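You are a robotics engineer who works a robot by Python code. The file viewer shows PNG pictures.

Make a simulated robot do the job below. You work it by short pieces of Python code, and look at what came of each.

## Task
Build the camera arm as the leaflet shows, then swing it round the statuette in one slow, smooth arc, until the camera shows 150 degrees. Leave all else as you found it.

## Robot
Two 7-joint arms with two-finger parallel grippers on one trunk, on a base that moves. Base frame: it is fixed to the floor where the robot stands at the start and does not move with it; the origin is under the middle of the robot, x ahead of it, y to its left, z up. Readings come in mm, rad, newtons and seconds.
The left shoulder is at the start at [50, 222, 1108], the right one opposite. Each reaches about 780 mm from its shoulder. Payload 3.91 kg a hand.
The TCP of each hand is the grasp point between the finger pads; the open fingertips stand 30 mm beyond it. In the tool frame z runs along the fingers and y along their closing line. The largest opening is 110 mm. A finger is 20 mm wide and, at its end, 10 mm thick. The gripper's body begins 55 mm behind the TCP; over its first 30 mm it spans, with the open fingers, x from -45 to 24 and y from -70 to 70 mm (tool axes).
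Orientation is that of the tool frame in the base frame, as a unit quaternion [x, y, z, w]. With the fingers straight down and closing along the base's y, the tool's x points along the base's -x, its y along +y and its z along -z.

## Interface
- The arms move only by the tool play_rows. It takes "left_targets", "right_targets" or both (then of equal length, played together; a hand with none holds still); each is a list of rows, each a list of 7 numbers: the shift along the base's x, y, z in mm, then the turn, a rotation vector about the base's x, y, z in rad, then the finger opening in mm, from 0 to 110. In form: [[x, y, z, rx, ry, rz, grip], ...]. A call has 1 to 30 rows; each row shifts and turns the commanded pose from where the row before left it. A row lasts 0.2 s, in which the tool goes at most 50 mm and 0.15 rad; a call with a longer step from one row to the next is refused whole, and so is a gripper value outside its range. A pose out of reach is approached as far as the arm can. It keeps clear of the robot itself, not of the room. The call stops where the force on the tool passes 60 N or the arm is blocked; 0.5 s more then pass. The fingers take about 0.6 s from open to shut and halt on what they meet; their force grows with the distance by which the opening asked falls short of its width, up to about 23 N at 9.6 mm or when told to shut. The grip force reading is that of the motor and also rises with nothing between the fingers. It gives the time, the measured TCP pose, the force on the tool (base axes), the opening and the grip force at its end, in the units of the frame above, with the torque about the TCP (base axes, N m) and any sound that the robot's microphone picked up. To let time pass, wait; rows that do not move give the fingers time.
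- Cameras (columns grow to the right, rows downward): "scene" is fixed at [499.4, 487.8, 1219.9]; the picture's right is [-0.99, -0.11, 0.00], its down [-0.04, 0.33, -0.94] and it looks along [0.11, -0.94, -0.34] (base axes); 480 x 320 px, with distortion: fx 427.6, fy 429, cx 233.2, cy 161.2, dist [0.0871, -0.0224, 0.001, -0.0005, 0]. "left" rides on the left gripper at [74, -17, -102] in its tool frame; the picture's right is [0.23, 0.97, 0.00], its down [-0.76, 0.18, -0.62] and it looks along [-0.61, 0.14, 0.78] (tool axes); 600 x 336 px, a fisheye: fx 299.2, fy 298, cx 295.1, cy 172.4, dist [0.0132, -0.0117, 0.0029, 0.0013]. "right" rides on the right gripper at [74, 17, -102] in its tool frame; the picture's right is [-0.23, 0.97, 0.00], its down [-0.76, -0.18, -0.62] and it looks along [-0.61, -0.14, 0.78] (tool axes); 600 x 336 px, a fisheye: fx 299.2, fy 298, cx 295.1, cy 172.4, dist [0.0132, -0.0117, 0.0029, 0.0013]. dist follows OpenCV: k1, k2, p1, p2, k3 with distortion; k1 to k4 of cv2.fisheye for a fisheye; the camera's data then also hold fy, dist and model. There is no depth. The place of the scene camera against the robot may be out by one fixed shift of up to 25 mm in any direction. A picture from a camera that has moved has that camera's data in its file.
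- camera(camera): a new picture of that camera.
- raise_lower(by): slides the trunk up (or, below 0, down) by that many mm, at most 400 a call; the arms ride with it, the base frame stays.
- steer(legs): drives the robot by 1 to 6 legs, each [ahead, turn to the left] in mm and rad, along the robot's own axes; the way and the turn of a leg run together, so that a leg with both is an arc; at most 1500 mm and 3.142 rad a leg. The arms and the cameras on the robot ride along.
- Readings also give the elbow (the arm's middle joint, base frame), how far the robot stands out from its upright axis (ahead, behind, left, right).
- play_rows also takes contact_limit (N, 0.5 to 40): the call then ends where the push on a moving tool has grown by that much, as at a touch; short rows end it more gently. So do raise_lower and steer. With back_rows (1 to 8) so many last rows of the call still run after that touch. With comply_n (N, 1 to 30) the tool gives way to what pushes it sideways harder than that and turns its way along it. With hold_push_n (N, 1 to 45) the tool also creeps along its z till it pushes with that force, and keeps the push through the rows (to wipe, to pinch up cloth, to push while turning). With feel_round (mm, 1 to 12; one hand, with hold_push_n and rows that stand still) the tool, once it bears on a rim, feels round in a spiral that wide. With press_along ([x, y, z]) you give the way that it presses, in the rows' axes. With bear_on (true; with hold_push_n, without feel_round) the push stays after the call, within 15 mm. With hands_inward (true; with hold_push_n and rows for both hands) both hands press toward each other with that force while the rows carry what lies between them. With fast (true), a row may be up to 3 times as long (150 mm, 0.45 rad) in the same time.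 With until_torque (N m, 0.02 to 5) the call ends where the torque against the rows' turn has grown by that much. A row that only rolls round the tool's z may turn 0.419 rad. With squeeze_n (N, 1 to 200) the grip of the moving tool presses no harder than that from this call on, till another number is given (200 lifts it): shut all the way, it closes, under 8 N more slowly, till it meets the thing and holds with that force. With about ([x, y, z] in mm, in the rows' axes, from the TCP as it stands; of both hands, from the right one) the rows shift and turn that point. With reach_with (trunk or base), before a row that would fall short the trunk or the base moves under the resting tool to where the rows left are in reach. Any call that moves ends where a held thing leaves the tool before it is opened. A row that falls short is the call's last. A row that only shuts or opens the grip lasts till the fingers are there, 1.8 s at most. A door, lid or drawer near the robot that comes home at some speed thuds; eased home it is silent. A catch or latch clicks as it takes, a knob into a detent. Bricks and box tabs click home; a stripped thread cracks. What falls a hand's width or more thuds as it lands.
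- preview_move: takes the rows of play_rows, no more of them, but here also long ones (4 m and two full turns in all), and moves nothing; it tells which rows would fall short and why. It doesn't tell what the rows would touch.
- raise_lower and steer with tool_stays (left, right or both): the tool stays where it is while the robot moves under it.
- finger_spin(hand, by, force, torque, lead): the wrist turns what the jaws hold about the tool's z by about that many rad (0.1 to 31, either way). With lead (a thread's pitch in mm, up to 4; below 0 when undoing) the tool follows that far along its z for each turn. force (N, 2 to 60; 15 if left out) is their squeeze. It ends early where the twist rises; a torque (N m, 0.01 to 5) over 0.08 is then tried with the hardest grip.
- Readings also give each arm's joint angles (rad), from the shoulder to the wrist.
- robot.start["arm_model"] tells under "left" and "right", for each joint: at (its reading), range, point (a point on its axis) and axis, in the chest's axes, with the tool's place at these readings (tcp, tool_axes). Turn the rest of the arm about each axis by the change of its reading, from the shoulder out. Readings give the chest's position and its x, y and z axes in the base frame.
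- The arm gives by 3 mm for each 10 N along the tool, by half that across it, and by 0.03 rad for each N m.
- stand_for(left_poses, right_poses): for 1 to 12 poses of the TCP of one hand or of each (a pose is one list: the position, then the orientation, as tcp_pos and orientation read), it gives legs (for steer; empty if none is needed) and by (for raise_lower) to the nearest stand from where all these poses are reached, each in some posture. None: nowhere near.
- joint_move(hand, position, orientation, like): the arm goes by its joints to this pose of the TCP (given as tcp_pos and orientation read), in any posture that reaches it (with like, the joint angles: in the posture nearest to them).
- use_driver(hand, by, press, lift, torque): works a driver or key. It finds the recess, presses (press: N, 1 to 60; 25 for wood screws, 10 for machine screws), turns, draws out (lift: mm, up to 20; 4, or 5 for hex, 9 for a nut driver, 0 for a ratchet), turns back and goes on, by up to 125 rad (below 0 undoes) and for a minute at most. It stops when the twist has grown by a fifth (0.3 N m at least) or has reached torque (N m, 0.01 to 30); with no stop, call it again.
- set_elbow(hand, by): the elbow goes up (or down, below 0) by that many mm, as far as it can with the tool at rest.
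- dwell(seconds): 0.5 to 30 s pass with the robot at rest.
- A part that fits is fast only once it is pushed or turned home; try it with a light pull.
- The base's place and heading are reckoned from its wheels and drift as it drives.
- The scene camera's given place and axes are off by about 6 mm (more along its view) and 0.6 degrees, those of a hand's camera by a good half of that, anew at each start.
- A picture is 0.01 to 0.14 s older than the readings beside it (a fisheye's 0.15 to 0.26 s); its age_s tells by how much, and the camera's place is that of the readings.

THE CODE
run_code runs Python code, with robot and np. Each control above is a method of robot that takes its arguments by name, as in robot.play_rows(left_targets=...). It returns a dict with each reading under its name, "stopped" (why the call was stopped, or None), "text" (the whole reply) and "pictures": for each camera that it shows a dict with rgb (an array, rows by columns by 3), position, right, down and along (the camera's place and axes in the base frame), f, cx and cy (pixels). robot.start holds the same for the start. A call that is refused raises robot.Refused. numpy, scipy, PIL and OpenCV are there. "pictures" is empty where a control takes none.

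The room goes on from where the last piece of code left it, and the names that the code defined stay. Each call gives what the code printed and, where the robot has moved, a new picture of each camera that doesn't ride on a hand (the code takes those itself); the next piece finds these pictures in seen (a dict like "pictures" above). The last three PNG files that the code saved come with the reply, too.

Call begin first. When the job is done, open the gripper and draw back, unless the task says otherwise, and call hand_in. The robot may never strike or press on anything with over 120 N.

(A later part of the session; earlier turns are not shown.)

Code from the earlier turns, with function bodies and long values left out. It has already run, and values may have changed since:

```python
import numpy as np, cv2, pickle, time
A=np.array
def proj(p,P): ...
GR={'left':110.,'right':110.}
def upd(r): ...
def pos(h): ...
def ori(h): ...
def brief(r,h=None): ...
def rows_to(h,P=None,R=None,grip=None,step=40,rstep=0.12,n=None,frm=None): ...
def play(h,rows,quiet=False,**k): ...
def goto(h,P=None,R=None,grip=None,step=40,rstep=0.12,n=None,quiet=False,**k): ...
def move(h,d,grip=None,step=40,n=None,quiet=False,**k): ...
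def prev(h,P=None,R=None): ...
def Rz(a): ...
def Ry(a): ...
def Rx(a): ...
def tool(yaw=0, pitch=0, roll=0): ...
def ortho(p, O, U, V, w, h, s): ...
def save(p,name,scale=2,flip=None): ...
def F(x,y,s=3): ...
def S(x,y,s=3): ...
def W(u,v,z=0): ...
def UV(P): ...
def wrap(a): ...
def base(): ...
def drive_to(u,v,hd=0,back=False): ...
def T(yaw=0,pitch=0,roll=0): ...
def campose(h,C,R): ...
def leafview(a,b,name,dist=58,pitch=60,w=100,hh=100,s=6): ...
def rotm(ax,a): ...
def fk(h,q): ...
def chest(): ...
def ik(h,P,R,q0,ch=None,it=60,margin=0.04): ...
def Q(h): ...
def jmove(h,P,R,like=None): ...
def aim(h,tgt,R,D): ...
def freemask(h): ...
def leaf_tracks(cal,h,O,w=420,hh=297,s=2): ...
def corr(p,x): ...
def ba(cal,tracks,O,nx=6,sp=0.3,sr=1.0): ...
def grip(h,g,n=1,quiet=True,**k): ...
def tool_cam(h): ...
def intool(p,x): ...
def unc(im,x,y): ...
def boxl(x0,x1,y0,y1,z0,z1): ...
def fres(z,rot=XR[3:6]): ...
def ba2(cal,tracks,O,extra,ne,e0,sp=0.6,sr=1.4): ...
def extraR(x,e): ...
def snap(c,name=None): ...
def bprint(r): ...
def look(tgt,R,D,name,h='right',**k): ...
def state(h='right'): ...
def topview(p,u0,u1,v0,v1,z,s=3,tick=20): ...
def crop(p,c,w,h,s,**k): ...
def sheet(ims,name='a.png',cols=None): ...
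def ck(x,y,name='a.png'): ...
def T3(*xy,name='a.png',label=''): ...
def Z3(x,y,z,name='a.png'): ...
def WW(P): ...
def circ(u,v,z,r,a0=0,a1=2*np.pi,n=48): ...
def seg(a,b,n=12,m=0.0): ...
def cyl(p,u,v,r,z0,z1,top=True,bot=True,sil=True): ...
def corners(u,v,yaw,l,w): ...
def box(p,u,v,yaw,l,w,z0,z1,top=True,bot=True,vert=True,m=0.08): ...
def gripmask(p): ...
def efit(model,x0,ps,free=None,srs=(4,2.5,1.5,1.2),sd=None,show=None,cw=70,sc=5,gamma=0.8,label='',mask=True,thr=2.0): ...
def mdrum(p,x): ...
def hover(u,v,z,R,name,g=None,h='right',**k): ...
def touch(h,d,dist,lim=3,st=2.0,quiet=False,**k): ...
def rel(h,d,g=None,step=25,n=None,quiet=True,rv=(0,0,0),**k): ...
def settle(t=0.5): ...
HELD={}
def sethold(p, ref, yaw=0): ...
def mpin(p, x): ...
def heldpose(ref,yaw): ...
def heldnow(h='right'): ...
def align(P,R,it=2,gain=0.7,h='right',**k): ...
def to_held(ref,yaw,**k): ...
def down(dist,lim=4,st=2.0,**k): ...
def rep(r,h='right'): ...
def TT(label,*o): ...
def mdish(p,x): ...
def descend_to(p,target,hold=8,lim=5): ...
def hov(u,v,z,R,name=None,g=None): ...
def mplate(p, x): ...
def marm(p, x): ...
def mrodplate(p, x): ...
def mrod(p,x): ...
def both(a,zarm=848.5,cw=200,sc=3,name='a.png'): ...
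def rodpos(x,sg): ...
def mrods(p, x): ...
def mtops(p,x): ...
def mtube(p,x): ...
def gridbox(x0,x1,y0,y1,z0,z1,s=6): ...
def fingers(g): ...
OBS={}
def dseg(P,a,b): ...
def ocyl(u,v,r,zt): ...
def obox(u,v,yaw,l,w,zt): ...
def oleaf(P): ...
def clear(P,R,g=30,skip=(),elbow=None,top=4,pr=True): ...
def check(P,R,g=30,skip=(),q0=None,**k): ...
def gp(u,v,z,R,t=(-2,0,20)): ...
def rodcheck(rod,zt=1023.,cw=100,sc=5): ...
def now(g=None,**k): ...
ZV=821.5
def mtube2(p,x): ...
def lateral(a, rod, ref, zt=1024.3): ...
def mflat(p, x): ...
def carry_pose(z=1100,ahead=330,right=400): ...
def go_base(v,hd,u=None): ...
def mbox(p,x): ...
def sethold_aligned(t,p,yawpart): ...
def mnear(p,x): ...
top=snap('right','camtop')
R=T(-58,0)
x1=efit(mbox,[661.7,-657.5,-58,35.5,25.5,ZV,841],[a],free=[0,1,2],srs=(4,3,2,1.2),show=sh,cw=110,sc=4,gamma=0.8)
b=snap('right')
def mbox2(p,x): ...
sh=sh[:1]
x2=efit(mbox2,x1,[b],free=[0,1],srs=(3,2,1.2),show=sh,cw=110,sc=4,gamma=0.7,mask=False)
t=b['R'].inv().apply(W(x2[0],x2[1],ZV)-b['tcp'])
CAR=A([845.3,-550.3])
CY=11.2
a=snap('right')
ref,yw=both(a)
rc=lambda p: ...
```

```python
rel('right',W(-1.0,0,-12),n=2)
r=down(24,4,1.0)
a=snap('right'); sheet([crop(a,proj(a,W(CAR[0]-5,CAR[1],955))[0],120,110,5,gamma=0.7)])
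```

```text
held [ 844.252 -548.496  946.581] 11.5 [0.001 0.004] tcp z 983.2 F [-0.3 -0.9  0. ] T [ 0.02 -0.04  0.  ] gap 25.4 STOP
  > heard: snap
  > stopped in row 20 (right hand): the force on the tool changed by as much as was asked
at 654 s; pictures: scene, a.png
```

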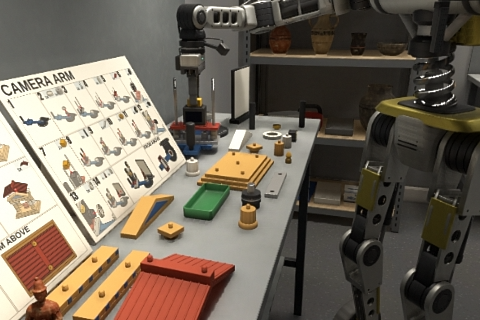

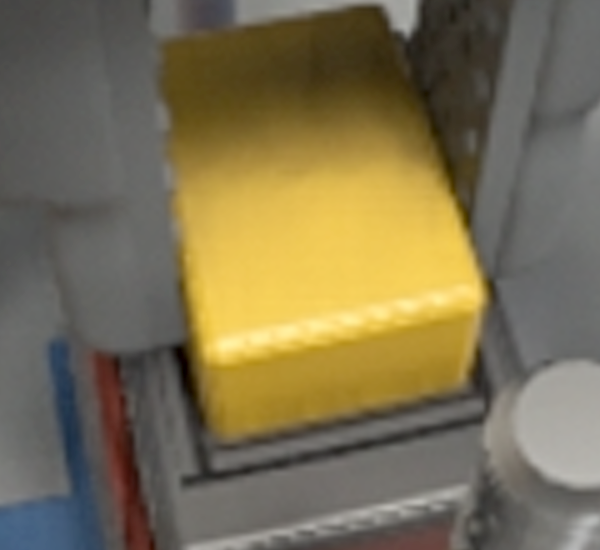

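```python
r=down(6,8,1.0); grip('right',50,3); r=rel('right',[0,0,90],n=12,contact_limit=4)
OBS['batt']=obox(*CAR,11,37,27,968)
Es=[hover(845,-551,1075,T(101,0),'E3',g=110),hover(835,-553,1075,T(11,0),'E4'),hover(845,-551,1075,T(-75,0),'E5')]
sheet([crop(p,proj(p,W(*rodpos([*CAR,CY],s),1022))[0],36,36,8,gamma=0.7) for s in (-1,1) for p in Es],'b.png',cols=6)
goto('right',W(760,-700,1085),T(0,0),quiet=True,grip=36)
ps=[hover(745,-809,1045,T(60,0),'U0'),hover(740,-800,1000,T(-30,0),'U1')]; now()
sh=[]; xt=efit(mtube,[744.5,-809,8.5,ZV,908,4.5],ps,free=[0,1,2,4,5],srs=(4,3,2,1.2),show=sh,cw=100,sc=4,gamma=0.6); sheet(sh)
for y in (-60,-30,0,30): check(W(xt[0],xt[1],912),T(y,0),36,skip=('tube1',),top=2)
```

```text
held [ 844.338 -548.383  946.581] 11.5 [0.001 0.004] tcp z 983.2 F [0.2 0.  1.4] T [ 0.01 -0.02  0.  ] gap 25.4 STOP
  > stopped in row 6 (right hand): the force on the tool changed by as much as was asked
uvz [ 741.6 -800.3  999.9] elbow [  611. -1041.  1277.] [(60.2, 'screen', 'body'), (63.1, 'tube1', 'fingers'), (116.2, 'gable', 'fingers'), (130.4, 'dish', 'fingers')]
 [ 745.06 -806.73    9.87  821.5   908.04    4.41] med 0.2
ik 0.0 [ 0.83  1.71 -1.4   2.05  1.38 -1.02  2.24] elbow [  636. -1025.  1256.] [(11.1, 'screen', 'body2'), (54.1, 'gable', 'fingers')]
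ik 0.0 [ 0.82  1.71 -1.4   2.05  1.38 -1.02  1.71] elbow [  636. -1025.  1256.] [(22.0, 'screen', 'body2'), (47.4, 'gable', 'fingers')]
ik 0.0 [ 0.82  1.71 -1.4   2.05  1.38 -1.02  1.19] elbow [  636. -1025.  1256.] [(11.6, 'screen', 'body'), (48.5, 'gable', 'fingers')]
ik 0.0 [ 0.81  1.71 -1.39  2.05  1.38 -1.02  0.67] elbow [  636. -1025.  1256.] [(0.0, 'screen', 'body'), (47.4, 'gable', 'fingers')]
at 680 s; pictures: scene, b.png, a.png
```

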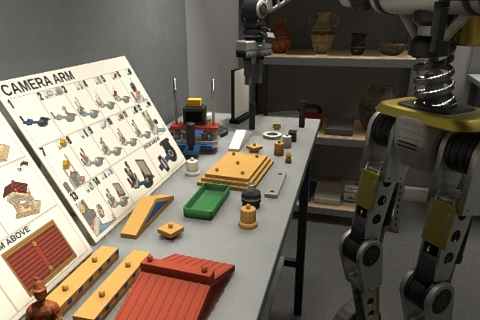

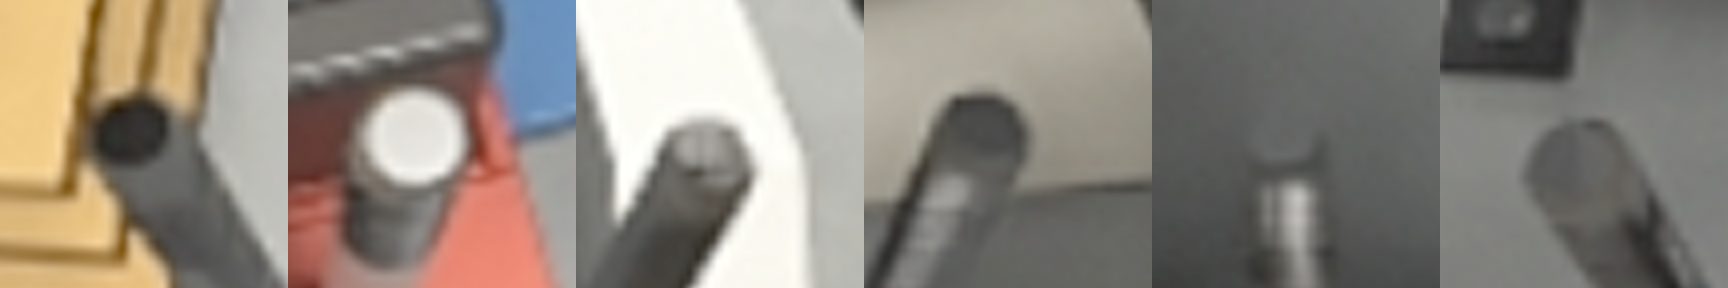

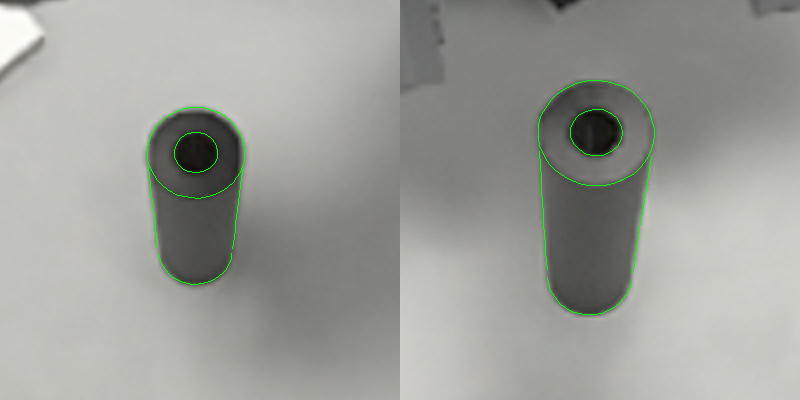

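```python
RN=T3((130,130),(416,134),(706,154),name='b.png',label='near'); RF=T3((982,125),(1287,135),(1571,158),name='b.png',label='far'); print(np.linalg.norm(RN-RF),(RN+RF)/2)
def pick_tube(u,v,yaw,zt=908.5):
    R=T(yaw,0); a=hov(u,v,955,R,g=36); now(); sh=[]
    x1=efit(mtube,[u,v,9.9,ZV,zt,4.4],[a],free=[0,1],srs=(4,3,2,1.2),show=sh,cw=130,sc=4,gamma=0.6)
    r=descend_to(a,(x1[0],x1[1],913)); r=grip('right',0,4,quiet=False); settle(); b=snap('right')
    rel('right',[0,0,30],step=10); settle(); c=snap('right')
    sethold(b,(x1[0],x1[1],ZV),yaw); ref,yw=both(c)
    def mt(p,x): # bottom u v, top du dv, z0, height
        top=cyl(p,x[0]+x[2],x[1]+x[3],9.9,x[4]+x[5]-1,x[4]+x[5],bot=False,sil=False)+[circ(x[0]+x[2],x[1]+x[3],x[4]+x[5],4.4,n=20)]
        return top+cyl(p,x[0],x[1],9.9,x[4],x[4]+25,top=False)
    x2=efit(mt,[ref[0],ref[1],0,0,ref[2],zt-ZV],[c],free=[0,1,2,3],srs=(3,2,1.2),show=sh,cw=130,sc=4,gamma=0.6,mask=False); print(ref); sheet(sh)
    Rh=HELD['R']; sethold(c,(x2[0],x2[1],x2[4]),yaw); HELD['R']=Rh
    return x2
x2=pick_tube(745,-806.8,-30)
```

```text
near [ 794.203 -559.546 1021.918] err 1.5
far [ 896.063 -539.024 1021.91 ] err 1.7
103.90676989805172 [ 845.133 -549.285 1021.914]
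uvz [ 746.3 -807.3  953.9] elbow [  624. -1036.  1269.] [(18.2, 'tube1', 'fingers'), (23.3, 'screen', 'body'), (77.2, 'gable', 'fingers'), (103.2, 'foot', 'fingers')]
 [ 745.48 -808.25    9.9   821.5   908.5     4.4 ] med 0.17
corr [  0.484  -0.308 -42.373]
at [ 745.151 -807.037  912.1  ] tz [ 0.002 -0.001 -1.   ] F [-0.6, 0.3, -0.2]
right pos [ 630.2 -899.6  912.1] z [-0.001 -0.002 -1.   ] y [ 0.615  0.789 -0.002] F [0.0, 0.1, 0.5] T [0.02, -0.01, 0.0] gap 18.2 gf 23.4
  > right joints allow a turn about the tool's z of: [1.222, -4.712]
held at [-0.524 -0.516 90.166] tilt [-0.002 -0.001 -1.   ]
 [ 744.81 -807.04   -0.14   -0.08  851.87   87.  ] med 0.19
[ 745.129 -807.866  851.87 ]
held at [ 0.166  0.04  90.166] tilt [-0.001  0.001 -1.   ]
at 689 s; pictures: scene, a.png
```

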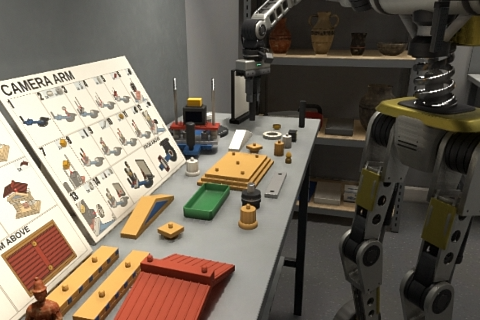

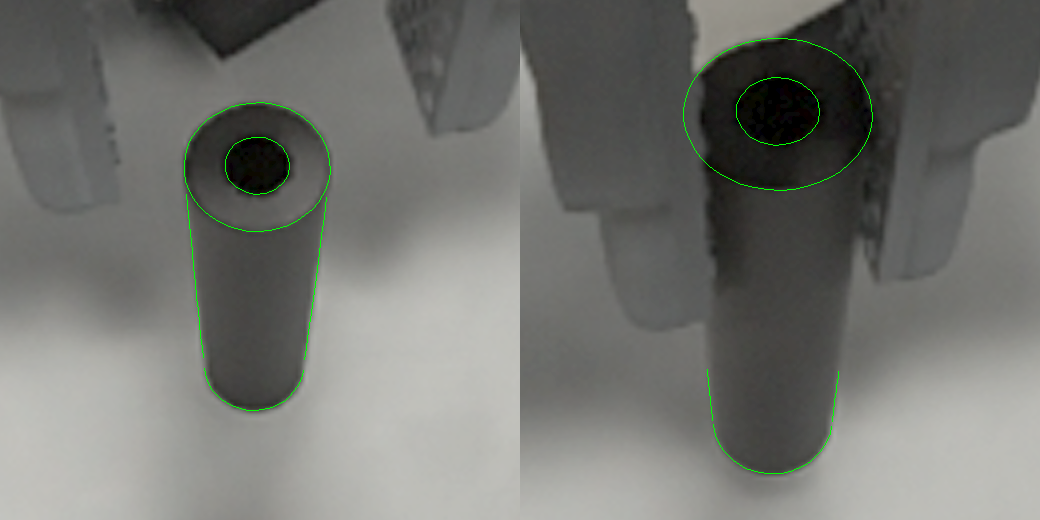

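```python
ZR=1022.8
def mrodtop(p,x): # u v z ; flat top r 2.9 and thread silhouettes
    return [circ(x[0],x[1],x[2],2.95,n=24)]+cyl(p,x[0],x[1],3.7,x[2]-22,x[2]-2,top=False,bot=False)
def servo_rod(rod,yaw,off=18,h=8,extra=None,gamma=0.6):
    d=A([np.cos(np.radians(yaw)),np.sin(np.radians(yaw))]); s=A(rod[:2])+off*d
    to_held((s[0],s[1],ZR+h),yaw,step=15); settle()
    a=snap('right'); ref,yw=both(a)
    x=efit(mrodtop,[rod[0],rod[1],ZR],[a],free=[0,1],srs=(3,2,1.2))
    L=mrodtop(a,x)+([(l,(255,0,255)) for l in extra(a,ref,yw)] if extra else [])
    sheet([crop(a,proj(a,W(rod[0]+d[0]*off/2,rod[1]+d[1]*off/2,ZR+4))[0],80,90,6,lines=L,gamma=gamma)])
    print('held',ref,'rod',x,'shift',x[:2]-ref[:2]); return a,ref,x
goto('right',W(740,-790,1000),None,quiet=True,step=25); goto('right',W(740,-760,1135),None,quiet=True,step=30)
P,R=heldpose((RF[0]+10,RF[1]-20,1045),11); goto('right',P,R,quiet=True,step=30); state()
exT=lambda a,ref,yw: cyl(a,ref[0],ref[1],9.9,ref[2],ref[2]+25,top=False)
a,ref,x=servo_rod(RF,11,extra=exT); state()
```

```text
uvz [ 908.31  -560.654 1136.3  ] q [ 1.562  0.747 -1.189  0.963  1.335 -1.876  0.771] elbow [ 730.959 -775.958 1245.6  ] chest z 1238.7
held [ 913.89  -535.777 1032.035] 11.119019949917984 [-0.003 -0.005]
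 [ 896.73 -538.98 1022.8 ] med 0.22
held [ 913.377 -535.826 1032.359] rod [ 896.728 -538.98  1022.8  ] shift [-16.649  -3.154]
uvz [ 913.499 -536.34  1122.1  ] q [ 1.553  0.66  -1.192  0.843  1.309 -1.827  0.74 ] elbow [ 730.038 -749.745 1241.8  ] chest z 1238.7
at 697 s; pictures: scene, a.png
```

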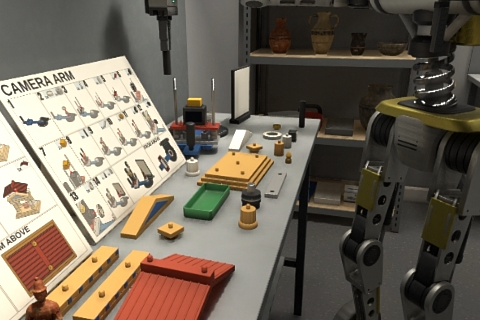

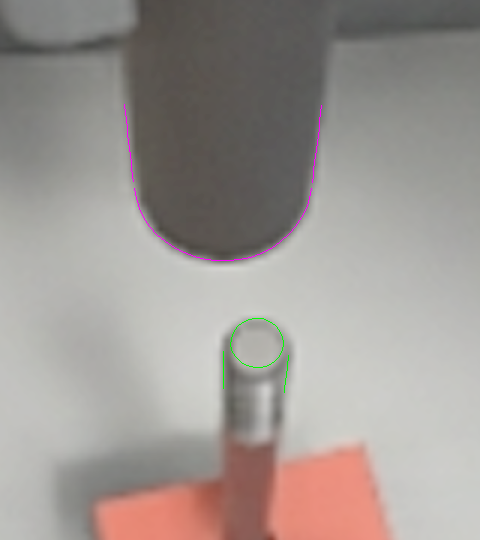

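```python
d=x[:2]-ref[:2]; rel('right',W(d[0],d[1]+0.2,0),step=6); rep(settle())
r=down(26,3,1.0); rep(settle(1))
```

```text
held [ 897.348 -538.821 1031.435] 11.1 [-0.003 -0.005] tcp z 1121.6 F [0.  0.7 0.9] T [-0.02  0.01 -0.01] gap 18.2 
held [ 896.357 -538.955 1004.635] 11.1 [-0.003 -0.005] tcp z 1094.8 F [-0.6 -0.3 -0.4] T [ 0.    0.   -0.02] gap 18.2 
held [ 896.456 -538.941 1004.735] 11.1 [-0.003 -0.005] tcp z 1094.9 F [-0.4 -0.3 -0.9] T [-0.03 -0.01  0.01] gap 18.2
at 705 s; pictures: scene
```

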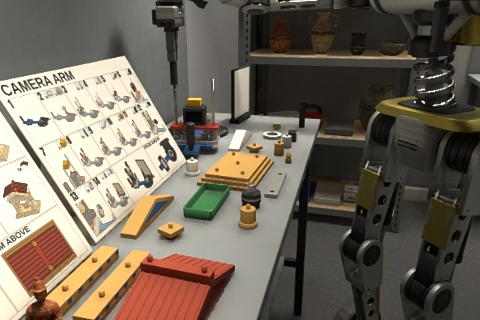

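```python
r=down(24,4,1.0)
if not r['stopped']: r=down(60,4,2.0)
if not r['stopped']: r=down(32,4,1.5)
now()
```

```text
held [ 897.035 -537.248  994.235] 11.1 [-0.003 -0.005] tcp z 1084.4 F [-0.5 -0.1  0.7] T [-0.    0.02  0.01] gap 18.2 STOP
  > stopped in row 15 (right hand): the force on the tool changed by as much as was asked
uvz [ 896.7 -537.7 1084.4] elbow [ 733. -771. 1219.] [(31.4, 'rodF', 'fingers'), (79.7, 'leaflet', 'body'), (82.2, 'wall', 'body'), (89.7, 'batt', 'fingers')]
at 709 s; pictures: scene
```

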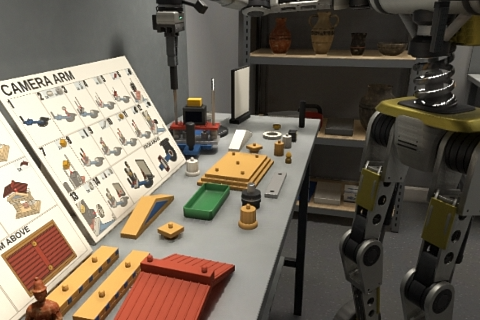

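```python
def slide(rod,zend,tries=5,lim=4,extra=8):
    for k in range(tries):
        z=heldnow()[0][2]
        r=down(min(z-zend+extra,14),lim,1.0) if k>0 or z-zend<30 else down(z-zend-8,lim,2.0)
        if not r['stopped']:
            z=heldnow()[0][2]
            if z-zend>12: r=down(z-zend-6,lim,2.0)
            if not r['stopped']: r=down(heldnow()[0][2]-zend+extra,lim,1.0)
        h1=heldnow()[0]
        if h1[2]<zend+3: print('seated'); return True
        rel('right',[0,0,2.5]); h2=heldnow()[0]; d=A(rod[:2])-(h1[:2]+h2[:2])/2; d=d*min(1,1.2/np.linalg.norm(d))
        print('recentre',d); rel('right',W(d[0],d[1],0))
    return False
rel('right',W(-0.4,-1.0,2.5))
ok=slide(RF,895.5,tries=3); now()
```

```text
held [ 895.704 -539.346  993.635] 11.1 [-0.003 -0.005] tcp z 1083.8 F [ 0.1 -0.1 -0.9] T [-0.01 -0.01 -0.01] gap 18.2 STOP
  > stopped in row 4 (right hand): the force on the tool changed by as much as was asked
recentre [ 0.562 -0.054]
held [ 897.254 -538.127  993.335] 11.1 [-0.003 -0.005] tcp z 1083.5 F [-0.3  0.2  1. ] T [-0.02  0.01  0.03] gap 18.1 STOP
  > stopped in row 6 (right hand): the force on the tool changed by as much as was asked
recentre [-0.704 -0.024]
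held [ 896.052 -538.189  993.835] 11.1 [-0.003 -0.005] tcp z 1084.0 F [ 1.4  0.1 -0.3] T [-0.05  0.    0.  ] gap 18.1 STOP
  > stopped in row 6 (right hand): the force on the tool changed by as much as was asked
recentre [ 0.163 -0.462]
uvz [ 895.6 -539.8 1085.4] elbow [ 731. -775. 1215.] [(32.6, 'rodF', 'fingers'), (81.8, 'leaflet', 'body'), (83.4, 'wall', 'body'), (90.3, 'batt', 'fingers')]
at 717 s; pictures: scene
```

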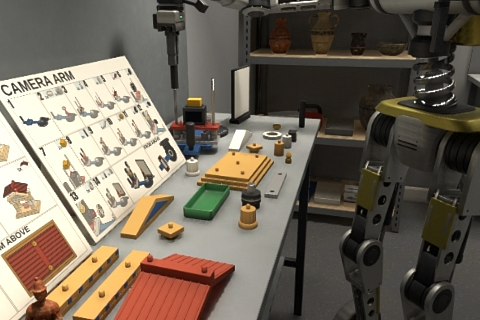

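```python
rep(settle(1)); a=snap('right'); ref,yw=both(a); print(ref)
sheet([crop(a,proj(a,W(ref[0],ref[1],985))[0]+[0,15],80,130,6,gamma=0.6,lines=exT(a,ref,yw)+[(l,(255,0,255)) for l in cyl(a,ref[0],ref[1],4,896,985,top=False)])])
```

```text
held [ 896.127 -539.49   995.635] 11.1 [-0.003 -0.005] tcp z 1085.8 F [-1.2  1.5 -0.3] T [0.17 0.04 0.02] gap 18.1 
[ 896.177 -539.449  994.312]
at 718 s; pictures: scene, a.png
```

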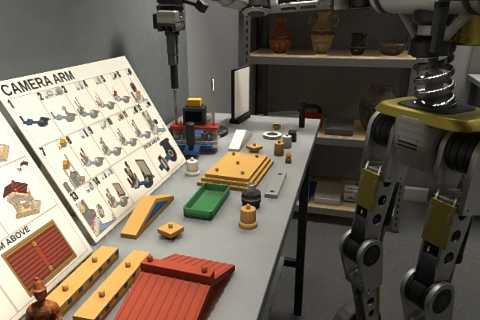

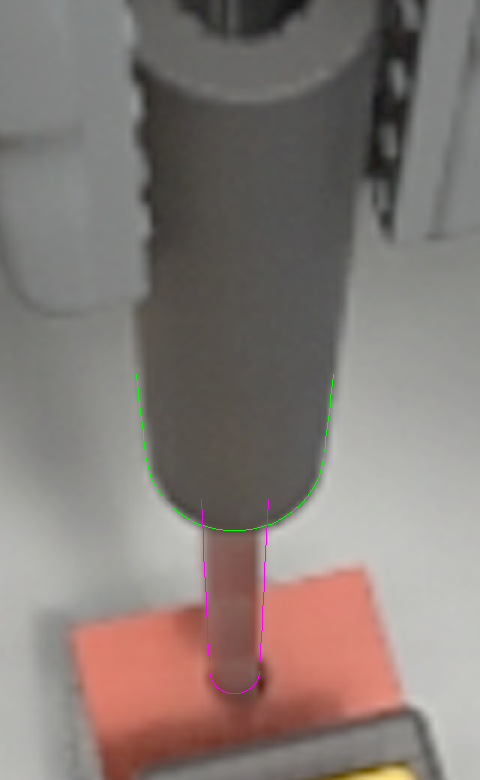

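```python
rel('right',W(0,1.4,0)); rep(settle(1))
r=upd(robot.play_rows(right_targets=[[0,0,0,0,0,0,0]]*3,hold_push_n=7,feel_round=2)); rep(r); now()
```

```text
held [ 896.446 -540.098  994.334] 11.1 [-0.002  0.001] tcp z 1084.5 F [ 0.6 -0.4 -0.4] T [ 0.03 -0.01 -0.02] gap 18.1 
held [ 895.397 -537.339  914.237] 11.2 [-0.007 -0.004] tcp z 1004.4 F [-0.2 -0.5 -0.4] T [0.02 0.05 0.  ] gap 18.1 
  > the right tool went since the first touch: [-0.7, 1.0, -78.4]
uvz [ 894.7 -537.7 1004.4] elbow [ 726. -775. 1176.] [(1.3, 'rodF', 'fingers'), (23.5, 'batt', 'fingers'), (25.9, 'cam', 'fingers'), (29.5, 'leaflet', 'body')]
at 730 s; pictures: scene
```

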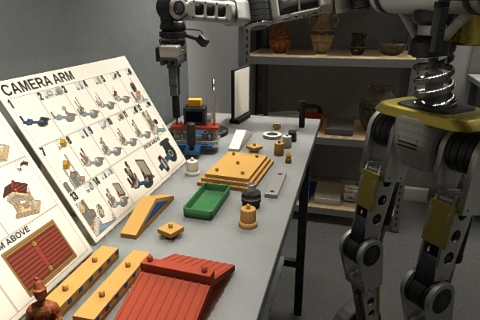

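```python
r=down(26,4,1.0)
grip('right',34,3); r=rel('right',[0,0,100],n=14,contact_limit=4); now()
OBS['tubeF']=ocyl(RF[0],RF[1],10,983); OBS.pop('tube1')
goto('right',W(800,-680,1100),T(11,0),quiet=True)
def chest_at(u,v,hd,z=1235): return W(u,v,z),Rz(hd-7.7).as_matrix()
b=base(); bu=UV([b[0],b[1],0])
for hd in (45,25,10):
    for P in [(587,-879,913),(587,-879,960),(600,-879,1040),(794,-560,1125),(794,-560,985)]:
        q,e,pts=ik('right',W(*P),T(0,0),Q('right'),chest_at(bu[0],bu[1],hd)); print(hd,P,round(e,1),q.round(2))
```

```text
held [ 895.279 -537.96   895.437] 11.2 [-0.007 -0.004] tcp z 985.6 F [ 0.3 -0.4  0.2] T [-0.03 -0.    0.  ] gap 18.1 STOP
  > stopped in row 23 (right hand): the force on the tool changed by as much as was asked
uvz [ 893.8 -539.1 1084.3] elbow [ 731. -771. 1210.] [(33.0, 'rodF', 'fingers'), (78.1, 'leaflet', 'fingers'), (85.3, 'wall', 'body'), (88.8, 'batt', 'fingers')]
45 (587, -879, 913) 12.1 [ 0.67  2.07 -1.76  2.47  0.95 -0.66  1.44]
45 (587, -879, 960) 30.5 [ 0.79  2.24 -1.67  2.47  1.4  -0.76  1.02]
45 (600, -879, 1040) 35.5 [ 1.12  2.43 -1.44  2.47  1.78 -1.24  0.8 ]
45 (794, -560, 1125) 0.0 [ 1.37  0.89 -1.02  1.58  1.44 -1.97  1.41]
45 (794, -560, 985) 0.0 [ 1.1   0.92 -1.1   1.6   1.29 -1.66  1.38]
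25 (587, -879, 913) 0.1 [ 0.66  1.6  -1.3   2.42  1.08 -1.14  1.37]
25 (587, -879, 960) 5.7 [ 0.75  1.68 -1.21  2.47  1.27 -1.23  1.29]
25 (600, -879, 1040) 8.3 [ 0.98  1.73 -1.04  2.47  1.61 -1.47  1.2 ]
25 (794, -560, 1125) 0.2 [ 1.52  0.32 -1.18  1.12  1.36 -1.89  1.2 ]
25 (794, -560, 985) 0.2 [ 1.25  0.33 -1.19  1.14  1.18 -1.68  1.17]
10 (587, -879, 913) 0.0 [ 0.79  1.19 -1.24  2.25  1.11 -1.44  1.22]
10 (587, -879, 960) 0.0 [ 0.88  1.22 -1.17  2.32  1.24 -1.54  1.23]
10 (600, -879, 1040) 0.1 [ 1.07  1.21 -1.04  2.32  1.49 -1.73  1.23]
10 (794, -560, 1125) 0.0 [ 1.63 -0.19 -1.25  0.53  1.34 -1.78  0.89]
10 (794, -560, 985) 0.0 [ 1.36 -0.18 -1.26  0.57  1.17 -1.58  0.89]
at 742 s; pictures: scene
```

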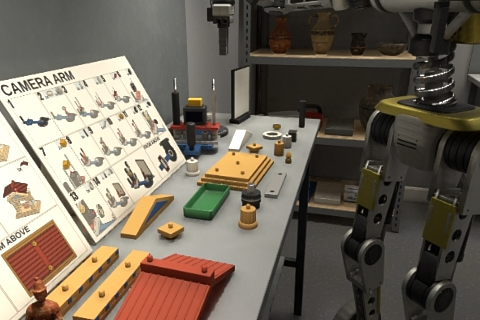

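```python
go_base(bu[1],18); now()
goto('right',W(640,-880,1050),T(0,0),quiet=True,grip=36)
ps=[hover(600,-879,1010,T(50,0),'U2'),hover(595,-879,1000,T(-30,0),'U3')]; state()
xt=efit(mtube,[587,-879,9.9,ZV,908.5,4.4],ps,free=[0,1],srs=(6,4,2,1.2))
x2=pick_tube(xt[0],xt[1],0)
```

```text
base uv [ 244.819 -682.249] hd 18.07 None stands [447.0, 293.0, 568.0, 570.0]
uvz [ 741.5 -931.1 1101.1] elbow [  536. -1118.  1218.] [(78.7, 'screen', 'fingers'), (218.2, 'tube2', 'fingers'), (231.8, 'wall', 'body'), (240.1, 'foot', 'fingers')]
uvz [ 595.872 -879.189 1000.1  ] q [ 0.85   1.478 -1.028  2.433  1.403 -1.504  1.784] elbow [  490.682 -1144.576  1213.5  ] chest z 1235.1
 [ 591.34 -877.37    9.9   821.5   908.5     4.4 ] med 0.3
uvz [ 589.8 -878.1  954.9] elbow [  492. -1143.  1199.] [(18.9, 'tube2', 'fingers'), (104.8, 'table', 'fingers'), (158.2, 'screen', 'body'), (168.3, 'cols', 'fingers')]
 [ 591.73 -878.12    9.9   821.5   908.5     4.4 ] med 0.32
corr [  0.741   0.598 -42.721]
at [ 592.379 -877.239  912.6  ] tz [ 0.     0.002 -1.   ] F [-0.5, 0.7, -0.9]
right pos [ 468.1 -949.7  913.2] z [ 0.     0.002 -1.   ] y [0.14  0.99  0.002] F [-0.4, -0.7, -0.6] T [0.01, -0.02, -0.02] gap 17.8 gf 23.3
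  > right joints allow a turn about the tool's z of: [1.745, -4.189]
held at [-1.703 -1.169 90.993] tilt [ 0.003  0.    -1.   ]
 [ 590.1  -877.83    1.83   -1.82  851.49   87.  ] med 0.21
[ 591.805 -879.474  851.49 ]
held at [ 0.005  0.464 90.991] tilt [ 0.001 -0.002 -1.   ]
at 761 s; pictures: scene, a.png
```

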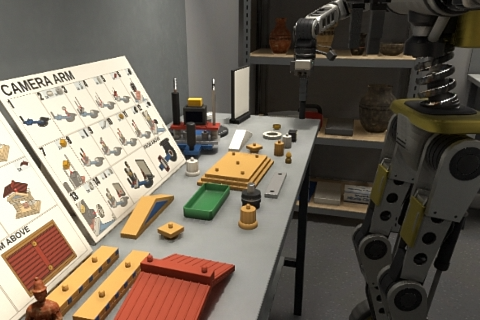

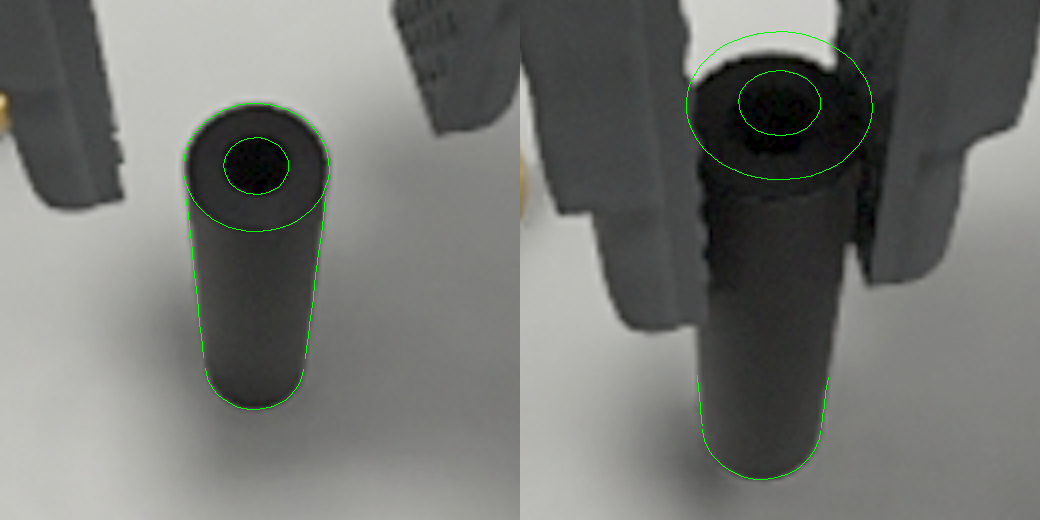

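```python
def mt(p,x):
    top=cyl(p,x[0]+x[2],x[1]+x[3],9.9,x[4]+x[5]-1,x[4]+x[5],bot=False,sil=False)+[circ(x[0]+x[2],x[1]+x[3],x[4]+x[5],4.4,n=20)]
    return top+cyl(p,x[0],x[1],9.9,x[4],x[4]+25,top=False)
goto('right',W(600,-870,1040),None,quiet=True,step=25); settle()
c=snap('right'); ref,yw=both(c); sh=[]
x2=efit(mt,[ref[0],ref[1],-0.5,-0.8,ref[2],87],[c],free=[0,1,2,3],srs=(2.5,2,1.2),show=sh,cw=130,sc=4,gamma=0.5,mask=False); print(ref); sheet(sh)
print(c['R'].inv().apply(W(x2[0],x2[1],x2[4])-c['tcp']),c['R'].inv().apply(W(x2[0]+x2[2],x2[1]+x2[3],x2[4]+87)-c['tcp']))
```

```text
[ 599.66 -869.39   -0.83   -0.79  949.07   87.  ] med 0.3
[ 599.644 -869.401  949.068]
[-0.012  0.473 90.991] [ 0.872 -0.366  3.992]
at 763 s; pictures: scene, a.png
```

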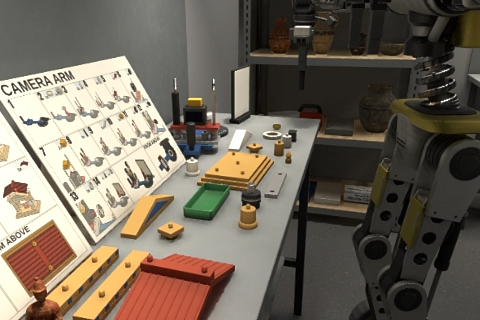

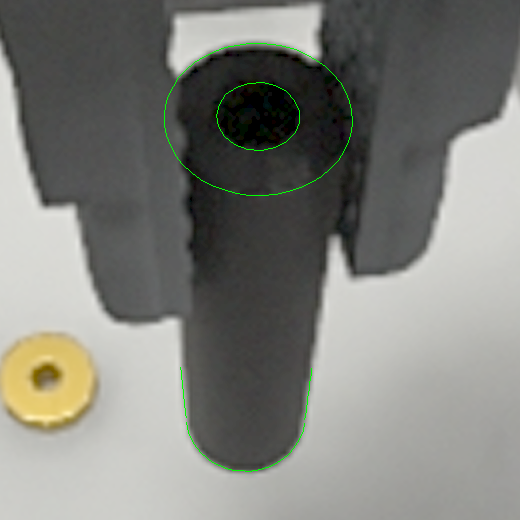

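```python
goto('right',W(660,-780,1130),T(5,0),quiet=True,step=30)
P,R=heldpose((RN[0]+18,RN[1]+3,1045),11); goto('right',P,R,quiet=True,step=30); state(); settle()
a=snap('right'); sheet([crop(a,proj(a,W(RN[0],RN[1],ZR))[0],90,90,6,lines=mrodtop(a,[RN[0],RN[1],ZR]),gamma=0.7)])
```

```text
uvz [ 814.626 -557.377 1134.6  ] q [ 1.686  0.038 -1.422  0.695  1.534 -1.765  0.792] elbow [ 638.146 -779.122 1274.2  ] chest z 1235.0
at 767 s; pictures: scene, a.png
```

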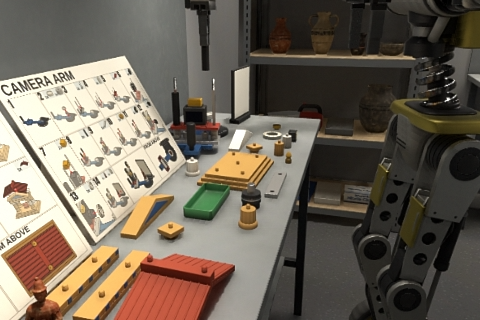

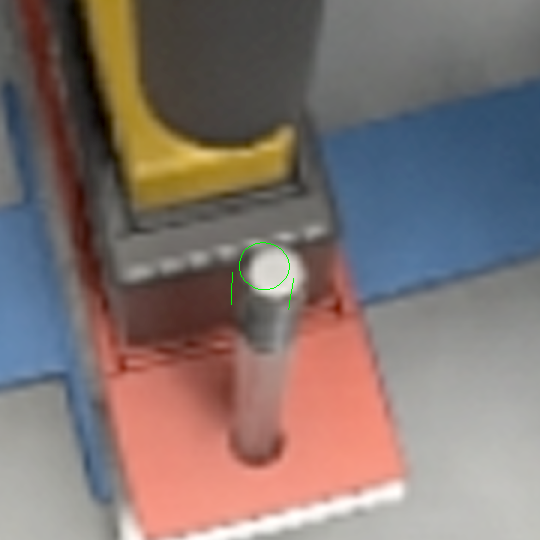

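```python
RN=Z3(273,271,ZR); print(RN)
a,ref,x=servo_rod(RN,11,extra=exT)
d=x[:2]-ref[:2]
if np.linalg.norm(x[:2]-RN[:2])<2.5:
    rel('right',W(d[0],d[1],0),step=6); rep(settle())
    r=down(24,3,1.0); rep(settle(1))
```

```text
[ 793.52  -560.565 1022.8  ]
held [ 809.195 -556.859 1030.81 ] 10.642481435131199 [-0.    -0.002]
 [ 792.5  -561.46 1022.8 ] med 0.24
held [ 810.158 -557.549 1031.401] rod [ 792.503 -561.462 1022.8  ] shift [-17.655  -3.913]
held [ 792.428 -561.933 1031.309] 10.6 [-0.001  0.   ] tcp z 1122.3 F [-0.  -0.6 -0.5] T [-0.03  0.03 -0.04] gap 17.9 
held [ 793.111 -563.254 1006.109] 10.6 [-0.001  0.   ] tcp z 1097.1 F [-0.5  0.5 -0.5] T [-0.04  0.01  0.  ] gap 18.0 
held [ 793.21  -563.24  1005.909] 10.6 [-0.001  0.   ] tcp z 1096.9 F [ 0.2  0.4 -1.1] T [-0.04 -0.01  0.05] gap 18.0
at 778 s; pictures: scene, a.png
```

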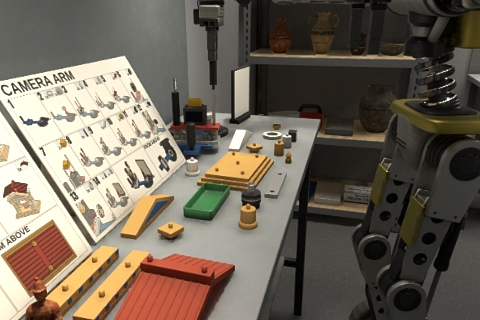

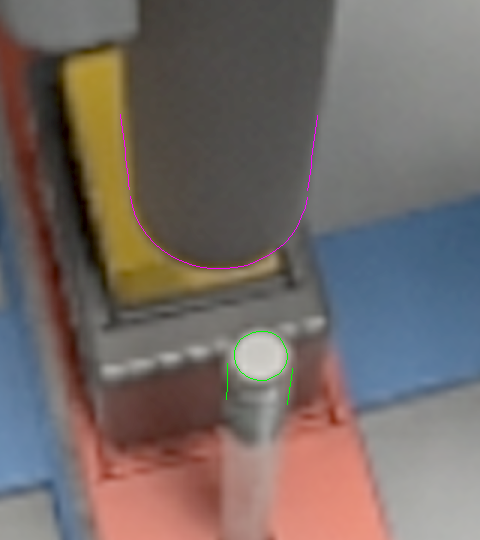

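```python
def feel(n=7,w=2,**k):
    r=upd(robot.play_rows(right_targets=[[0,0,0,0,0,0,GR['right']]]*3,hold_push_n=n,feel_round=w,**k)); rep(r); return r
r=down(22,4,1.0)
if r['stopped']: r=feel()
z=heldnow()[0][2]
if z<990:
    if z>915: r=down(z-908,4,2.0)
    r=down(heldnow()[0][2]-895.5+7,4,1.0)
now()
```

```text
held [ 792.757 -561.384  984.909] 10.6 [-0.001  0.   ] tcp z 1075.9 F [0.3 0.7 0.2] T [0.02 0.03 0.02] gap 18.0 
held [ 793.631 -561.872  907.809] 10.6 [-0.001  0.   ] tcp z 998.8 F [-0.4  0.5  0.8] T [ 0.03 -0.02 -0.03] gap 18.0 
held [ 791.56  -560.739  894.509] 10.6 [-0.001  0.   ] tcp z 985.5 F [-0.5 -0.3  0.7] T [-0.02  0.02 -0.03] gap 18.0 STOP
  > stopped in row 14 (right hand): the force on the tool changed by as much as was asked
uvz [ 791.8 -561.2  985.5] elbow [ 649. -810. 1193.] [(4.7, 'rodN', 'fingers'), (15.0, 'cam', 'fingers'), (25.9, 'batt', 'fingers'), (56.5, 'red', 'fingers')]
at 795 s; pictures: scene
```

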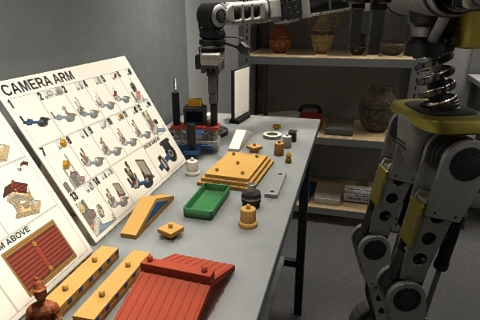

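```python
grip('right',34,3); r=rel('right',[0,0,110],n=14,contact_limit=4)
OBS['tubeN']=ocyl(793.5,-560.5,10,983); OBS.pop('tube2')
goto('right',W(720,-780,1100),T(0,0),quiet=True)
b=base(); go_base(UV([b[0],b[1],0])[1],46); now()
goto('right',W(620,-400,1080),T(45,0),quiet=True,grip=44)
ps=[hover(575,-345,970,T(0,0),'V0'),hover(565,-365,970,T(90,0),'V1')]; now()
sheet([crop(p,proj(p,W(565,-345,826))[0],220,170,4,gamma=0.9) for p in ps])
```

```text
base uv [ 248.283 -682.487] hd 45.69 None stands [469.0, 293.0, 568.0, 523.0]
uvz [ 711.3 -549.  1100. ] elbow [ 735. -833. 1235.] [(74.5, 'rodN', 'fingers'), (100.9, 'tubeN', 'fingers'), (139.5, 'batt', 'fingers'), (145.4, 'cam', 'fingers')]
uvz [ 565.2 -366.9  971. ] elbow [ 679. -635. 1181.] [(91.0, 'big', 'fingers'), (121.0, 'table', 'fingers'), (155.7, 'rodN', 'forearm'), (183.9, 'tubeN', 'forearm')]
at 812 s; pictures: scene, a.png
```

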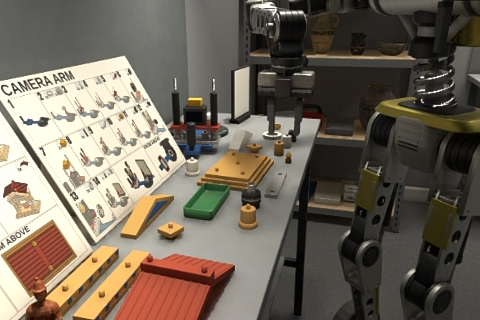

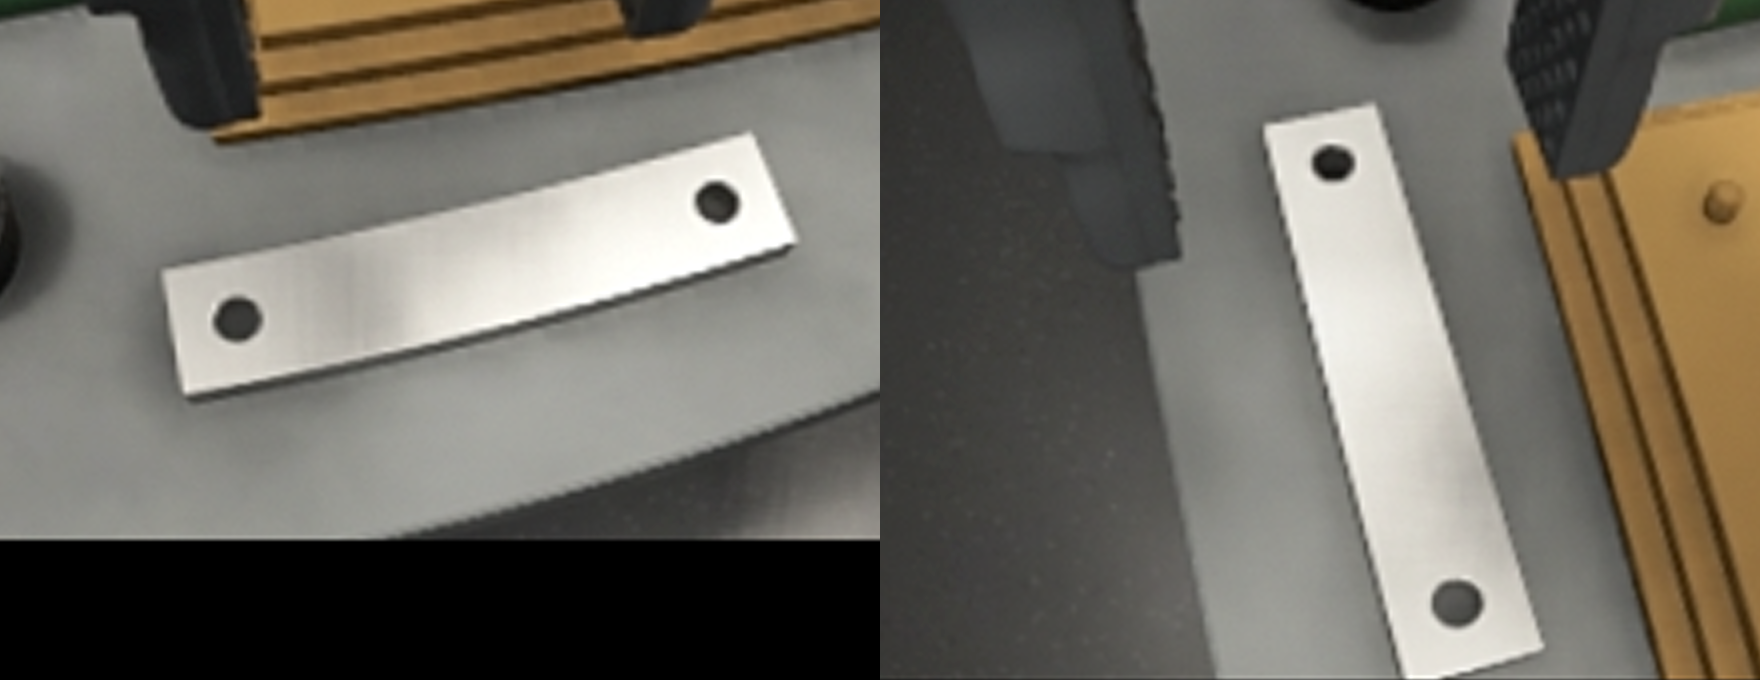

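```python
h1=T3((238,319),(1333,162)); h2=T3((717,202),(1457,603)); print('big plate edge',Z3(215,143,826),Z3(860,30,826))
m=(h1+h2)/2; yw=np.degrees(np.arctan2(h1[1]-h2[1],h1[0]-h2[0]))
xp=efit(mflat,[m[0],m[1],yw,131,27,831,52,4.8],ps,srs=(3,2,1.2))
xp[5]=831.0; R=T(xp[2],0); a=hov(xp[0],xp[1],885,R,g=42); sh=[]
xp=efit(mflat,xp,[a],free=[0,1,2,3,4,6,7],srs=(3,2,1.2),show=sh,cw=270,sc=2)
r=descend_to(a,(xp[0],xp[1],852.0))
r=grip('right',0,4,quiet=False); settle()
b=snap('right'); xp=efit(mflat,xp,[b],free=[0,1,2],srs=(3,2,1.2),show=sh,cw=270,sc=2); sethold(b,(xp[0],xp[1],ZV),xp[2])
rel('right',[0,0,40],step=10); settle(); c=snap('right'); ref,yw=both(c); print(ref,yw)
x1=efit(mflat,[ref[0],ref[1],yw,xp[3],xp[4],ref[2]+9.5,52,4.8],[c],free=[0,1,2,5],srs=(3,2,1.2),show=sh,cw=270,sc=2); sheet(sh)
```

```text
[ 576.217 -305.802  831.079] err 0.7
 [ 578.057 -409.174  831.183] err 0.5
big plate edge [ 618.53  -306.971  826.   ] [ 611.495 -461.461  826.   ]
 [ 576.69 -357.49   91.29  130.75   27.69  831.2    51.62    4.66] med 0.25
 [ 578.08 -356.89   90.99  131.28   27.22  831.     51.88    4.91] med 0.16
corr [  0.479   1.06  -33.534]
at [ 576.817 -356.126  851.4  ] tz [-0.006  0.    -1.   ] F [0.5, 0.9, -1.2]
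right pos [ 523.9 -430.3  850.9] z [-0.004  0.002 -1.   ] y [-0.994  0.113  0.004] F [-0.6, -0.8, 0.3] T [0.04, -0.02, 0.02] gap 27.3 gf 22.8
  > right joints allow a turn about the tool's z of: [2.793, -3.316]
 [ 577.41 -357.51   90.99  131.28   27.22  831.     51.88    4.91] med 0.18
held at [-0.335 -0.154 29.858] tilt [ 0.001  0.004 -1.   ]
[ 577.45  -357.824  860.645] 91.08779927521758
 [ 577.51 -357.76   91.15  131.28   27.22  869.98   52.      4.8 ] med 0.26
at 822 s; pictures: scene, a.png
```

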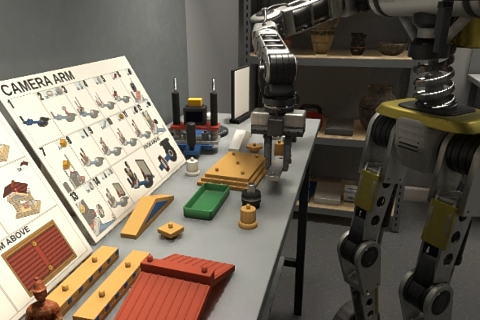

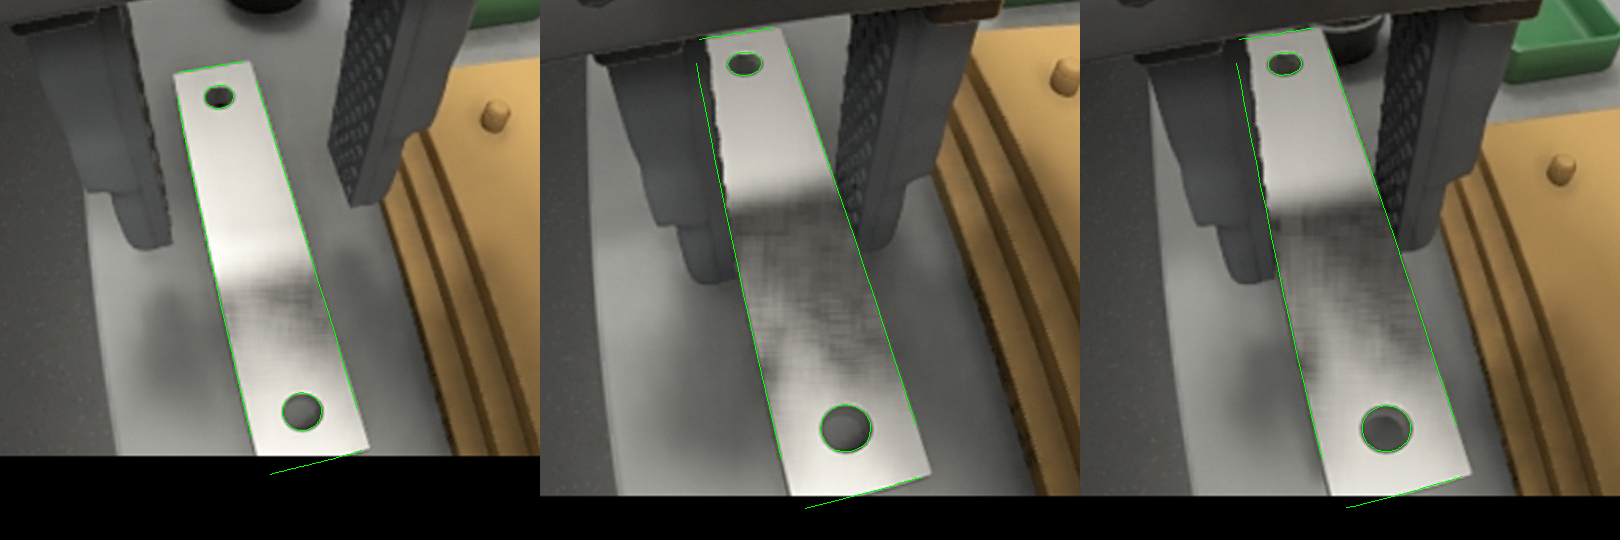

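```python
Rh=HELD['R']; sethold(c,(x1[0],x1[1],x1[5]-9.5),x1[2]); HELD['R']=Rh; XB=x1.copy()
goto('right',W(600,-380,1090),None,quiet=True,step=35)
Es=[hover(840,-530,1085,T(101,0),'E6'),hover(850,-572,1085,T(-79,0),'E7')]; now()
sheet([crop(p,proj(p,W(*rodpos([*CAR,CY],s),1022))[0],44,44,8,gamma=0.7) for s in (-1,1) for p in Es],'b.png')
```

```text
held at [-0.395 -0.215 30.026] tilt [ 0.001  0.003 -1.   ]
uvz [ 851.8 -571.9 1083.1] elbow [ 736. -832. 1227.] [(38.7, 'rodF', 'fingers'), (41.7, 'rodN', 'fingers'), (72.8, 'tubeF', 'fingers'), (74.0, 'tubeN', 'fingers')]
at 832 s; pictures: scene, b.png
```

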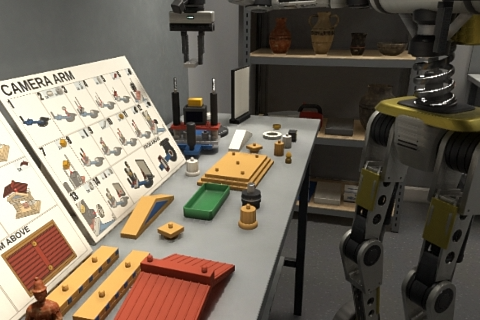

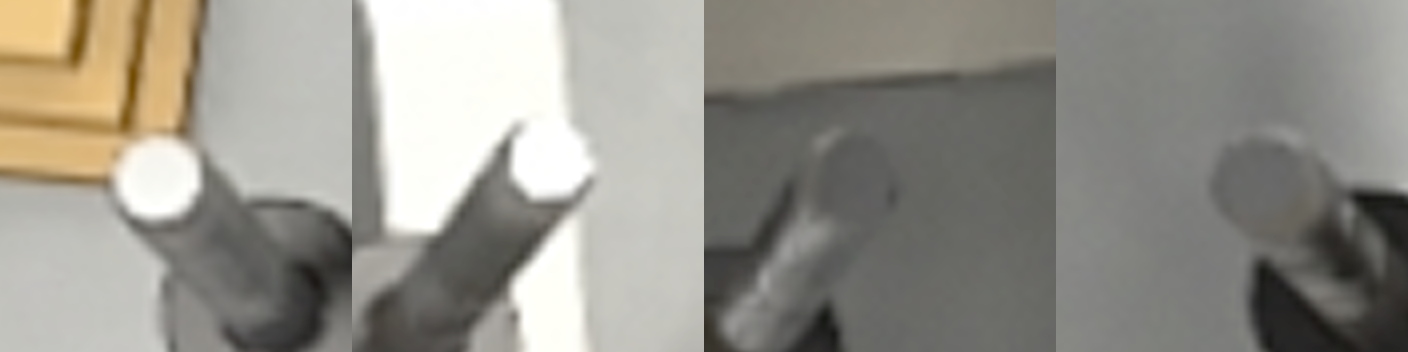

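```python
RN=T3((157,178),(550,158),name='b.png',label='near'); RF=T3((853,172),(1257,180),name='b.png',label='far'); print(np.linalg.norm(RN-RF),(RN+RF)/2)
CAR=((RN+RF)/2)[:2]; CY=np.degrees(np.arctan2(RF[1]-RN[1],RF[0]-RN[0])); print(CY)
goto('right',W(845,-551,1085),T(11,0),quiet=True)
to_held((*CAR,1029),CY,step=10); settle()
a=snap('right'); ref,yw=both(a); print(ref,yw)
L=mflat(a,[ref[0],ref[1],yw,131.3,27.2,ref[2]+9.5,52,4.8]); rods=[([circ(*rodpos([ref[0],ref[1],yw],-1),ZR,2.95)][0],(255,0,255))]
sheet([crop(a,proj(a,W(*rodpos([*CAR,CY],-1),1028))[0],60,60,8,lines=L+rods,gamma=0.9)])
```

```text
near [ 792.97  -561.14  1022.571] err 1.3
far [ 894.542 -539.614 1021.285] err 0.3
103.83623896526656 [ 843.756 -550.377 1021.928]
11.965486359318941
held [ 842.985 -552.258 1028.572] 12.08723148686688 [0.002 0.003]
[ 844.681 -550.962 1028.196] 12.0681098256771
at 839 s; pictures: scene, a.png
```

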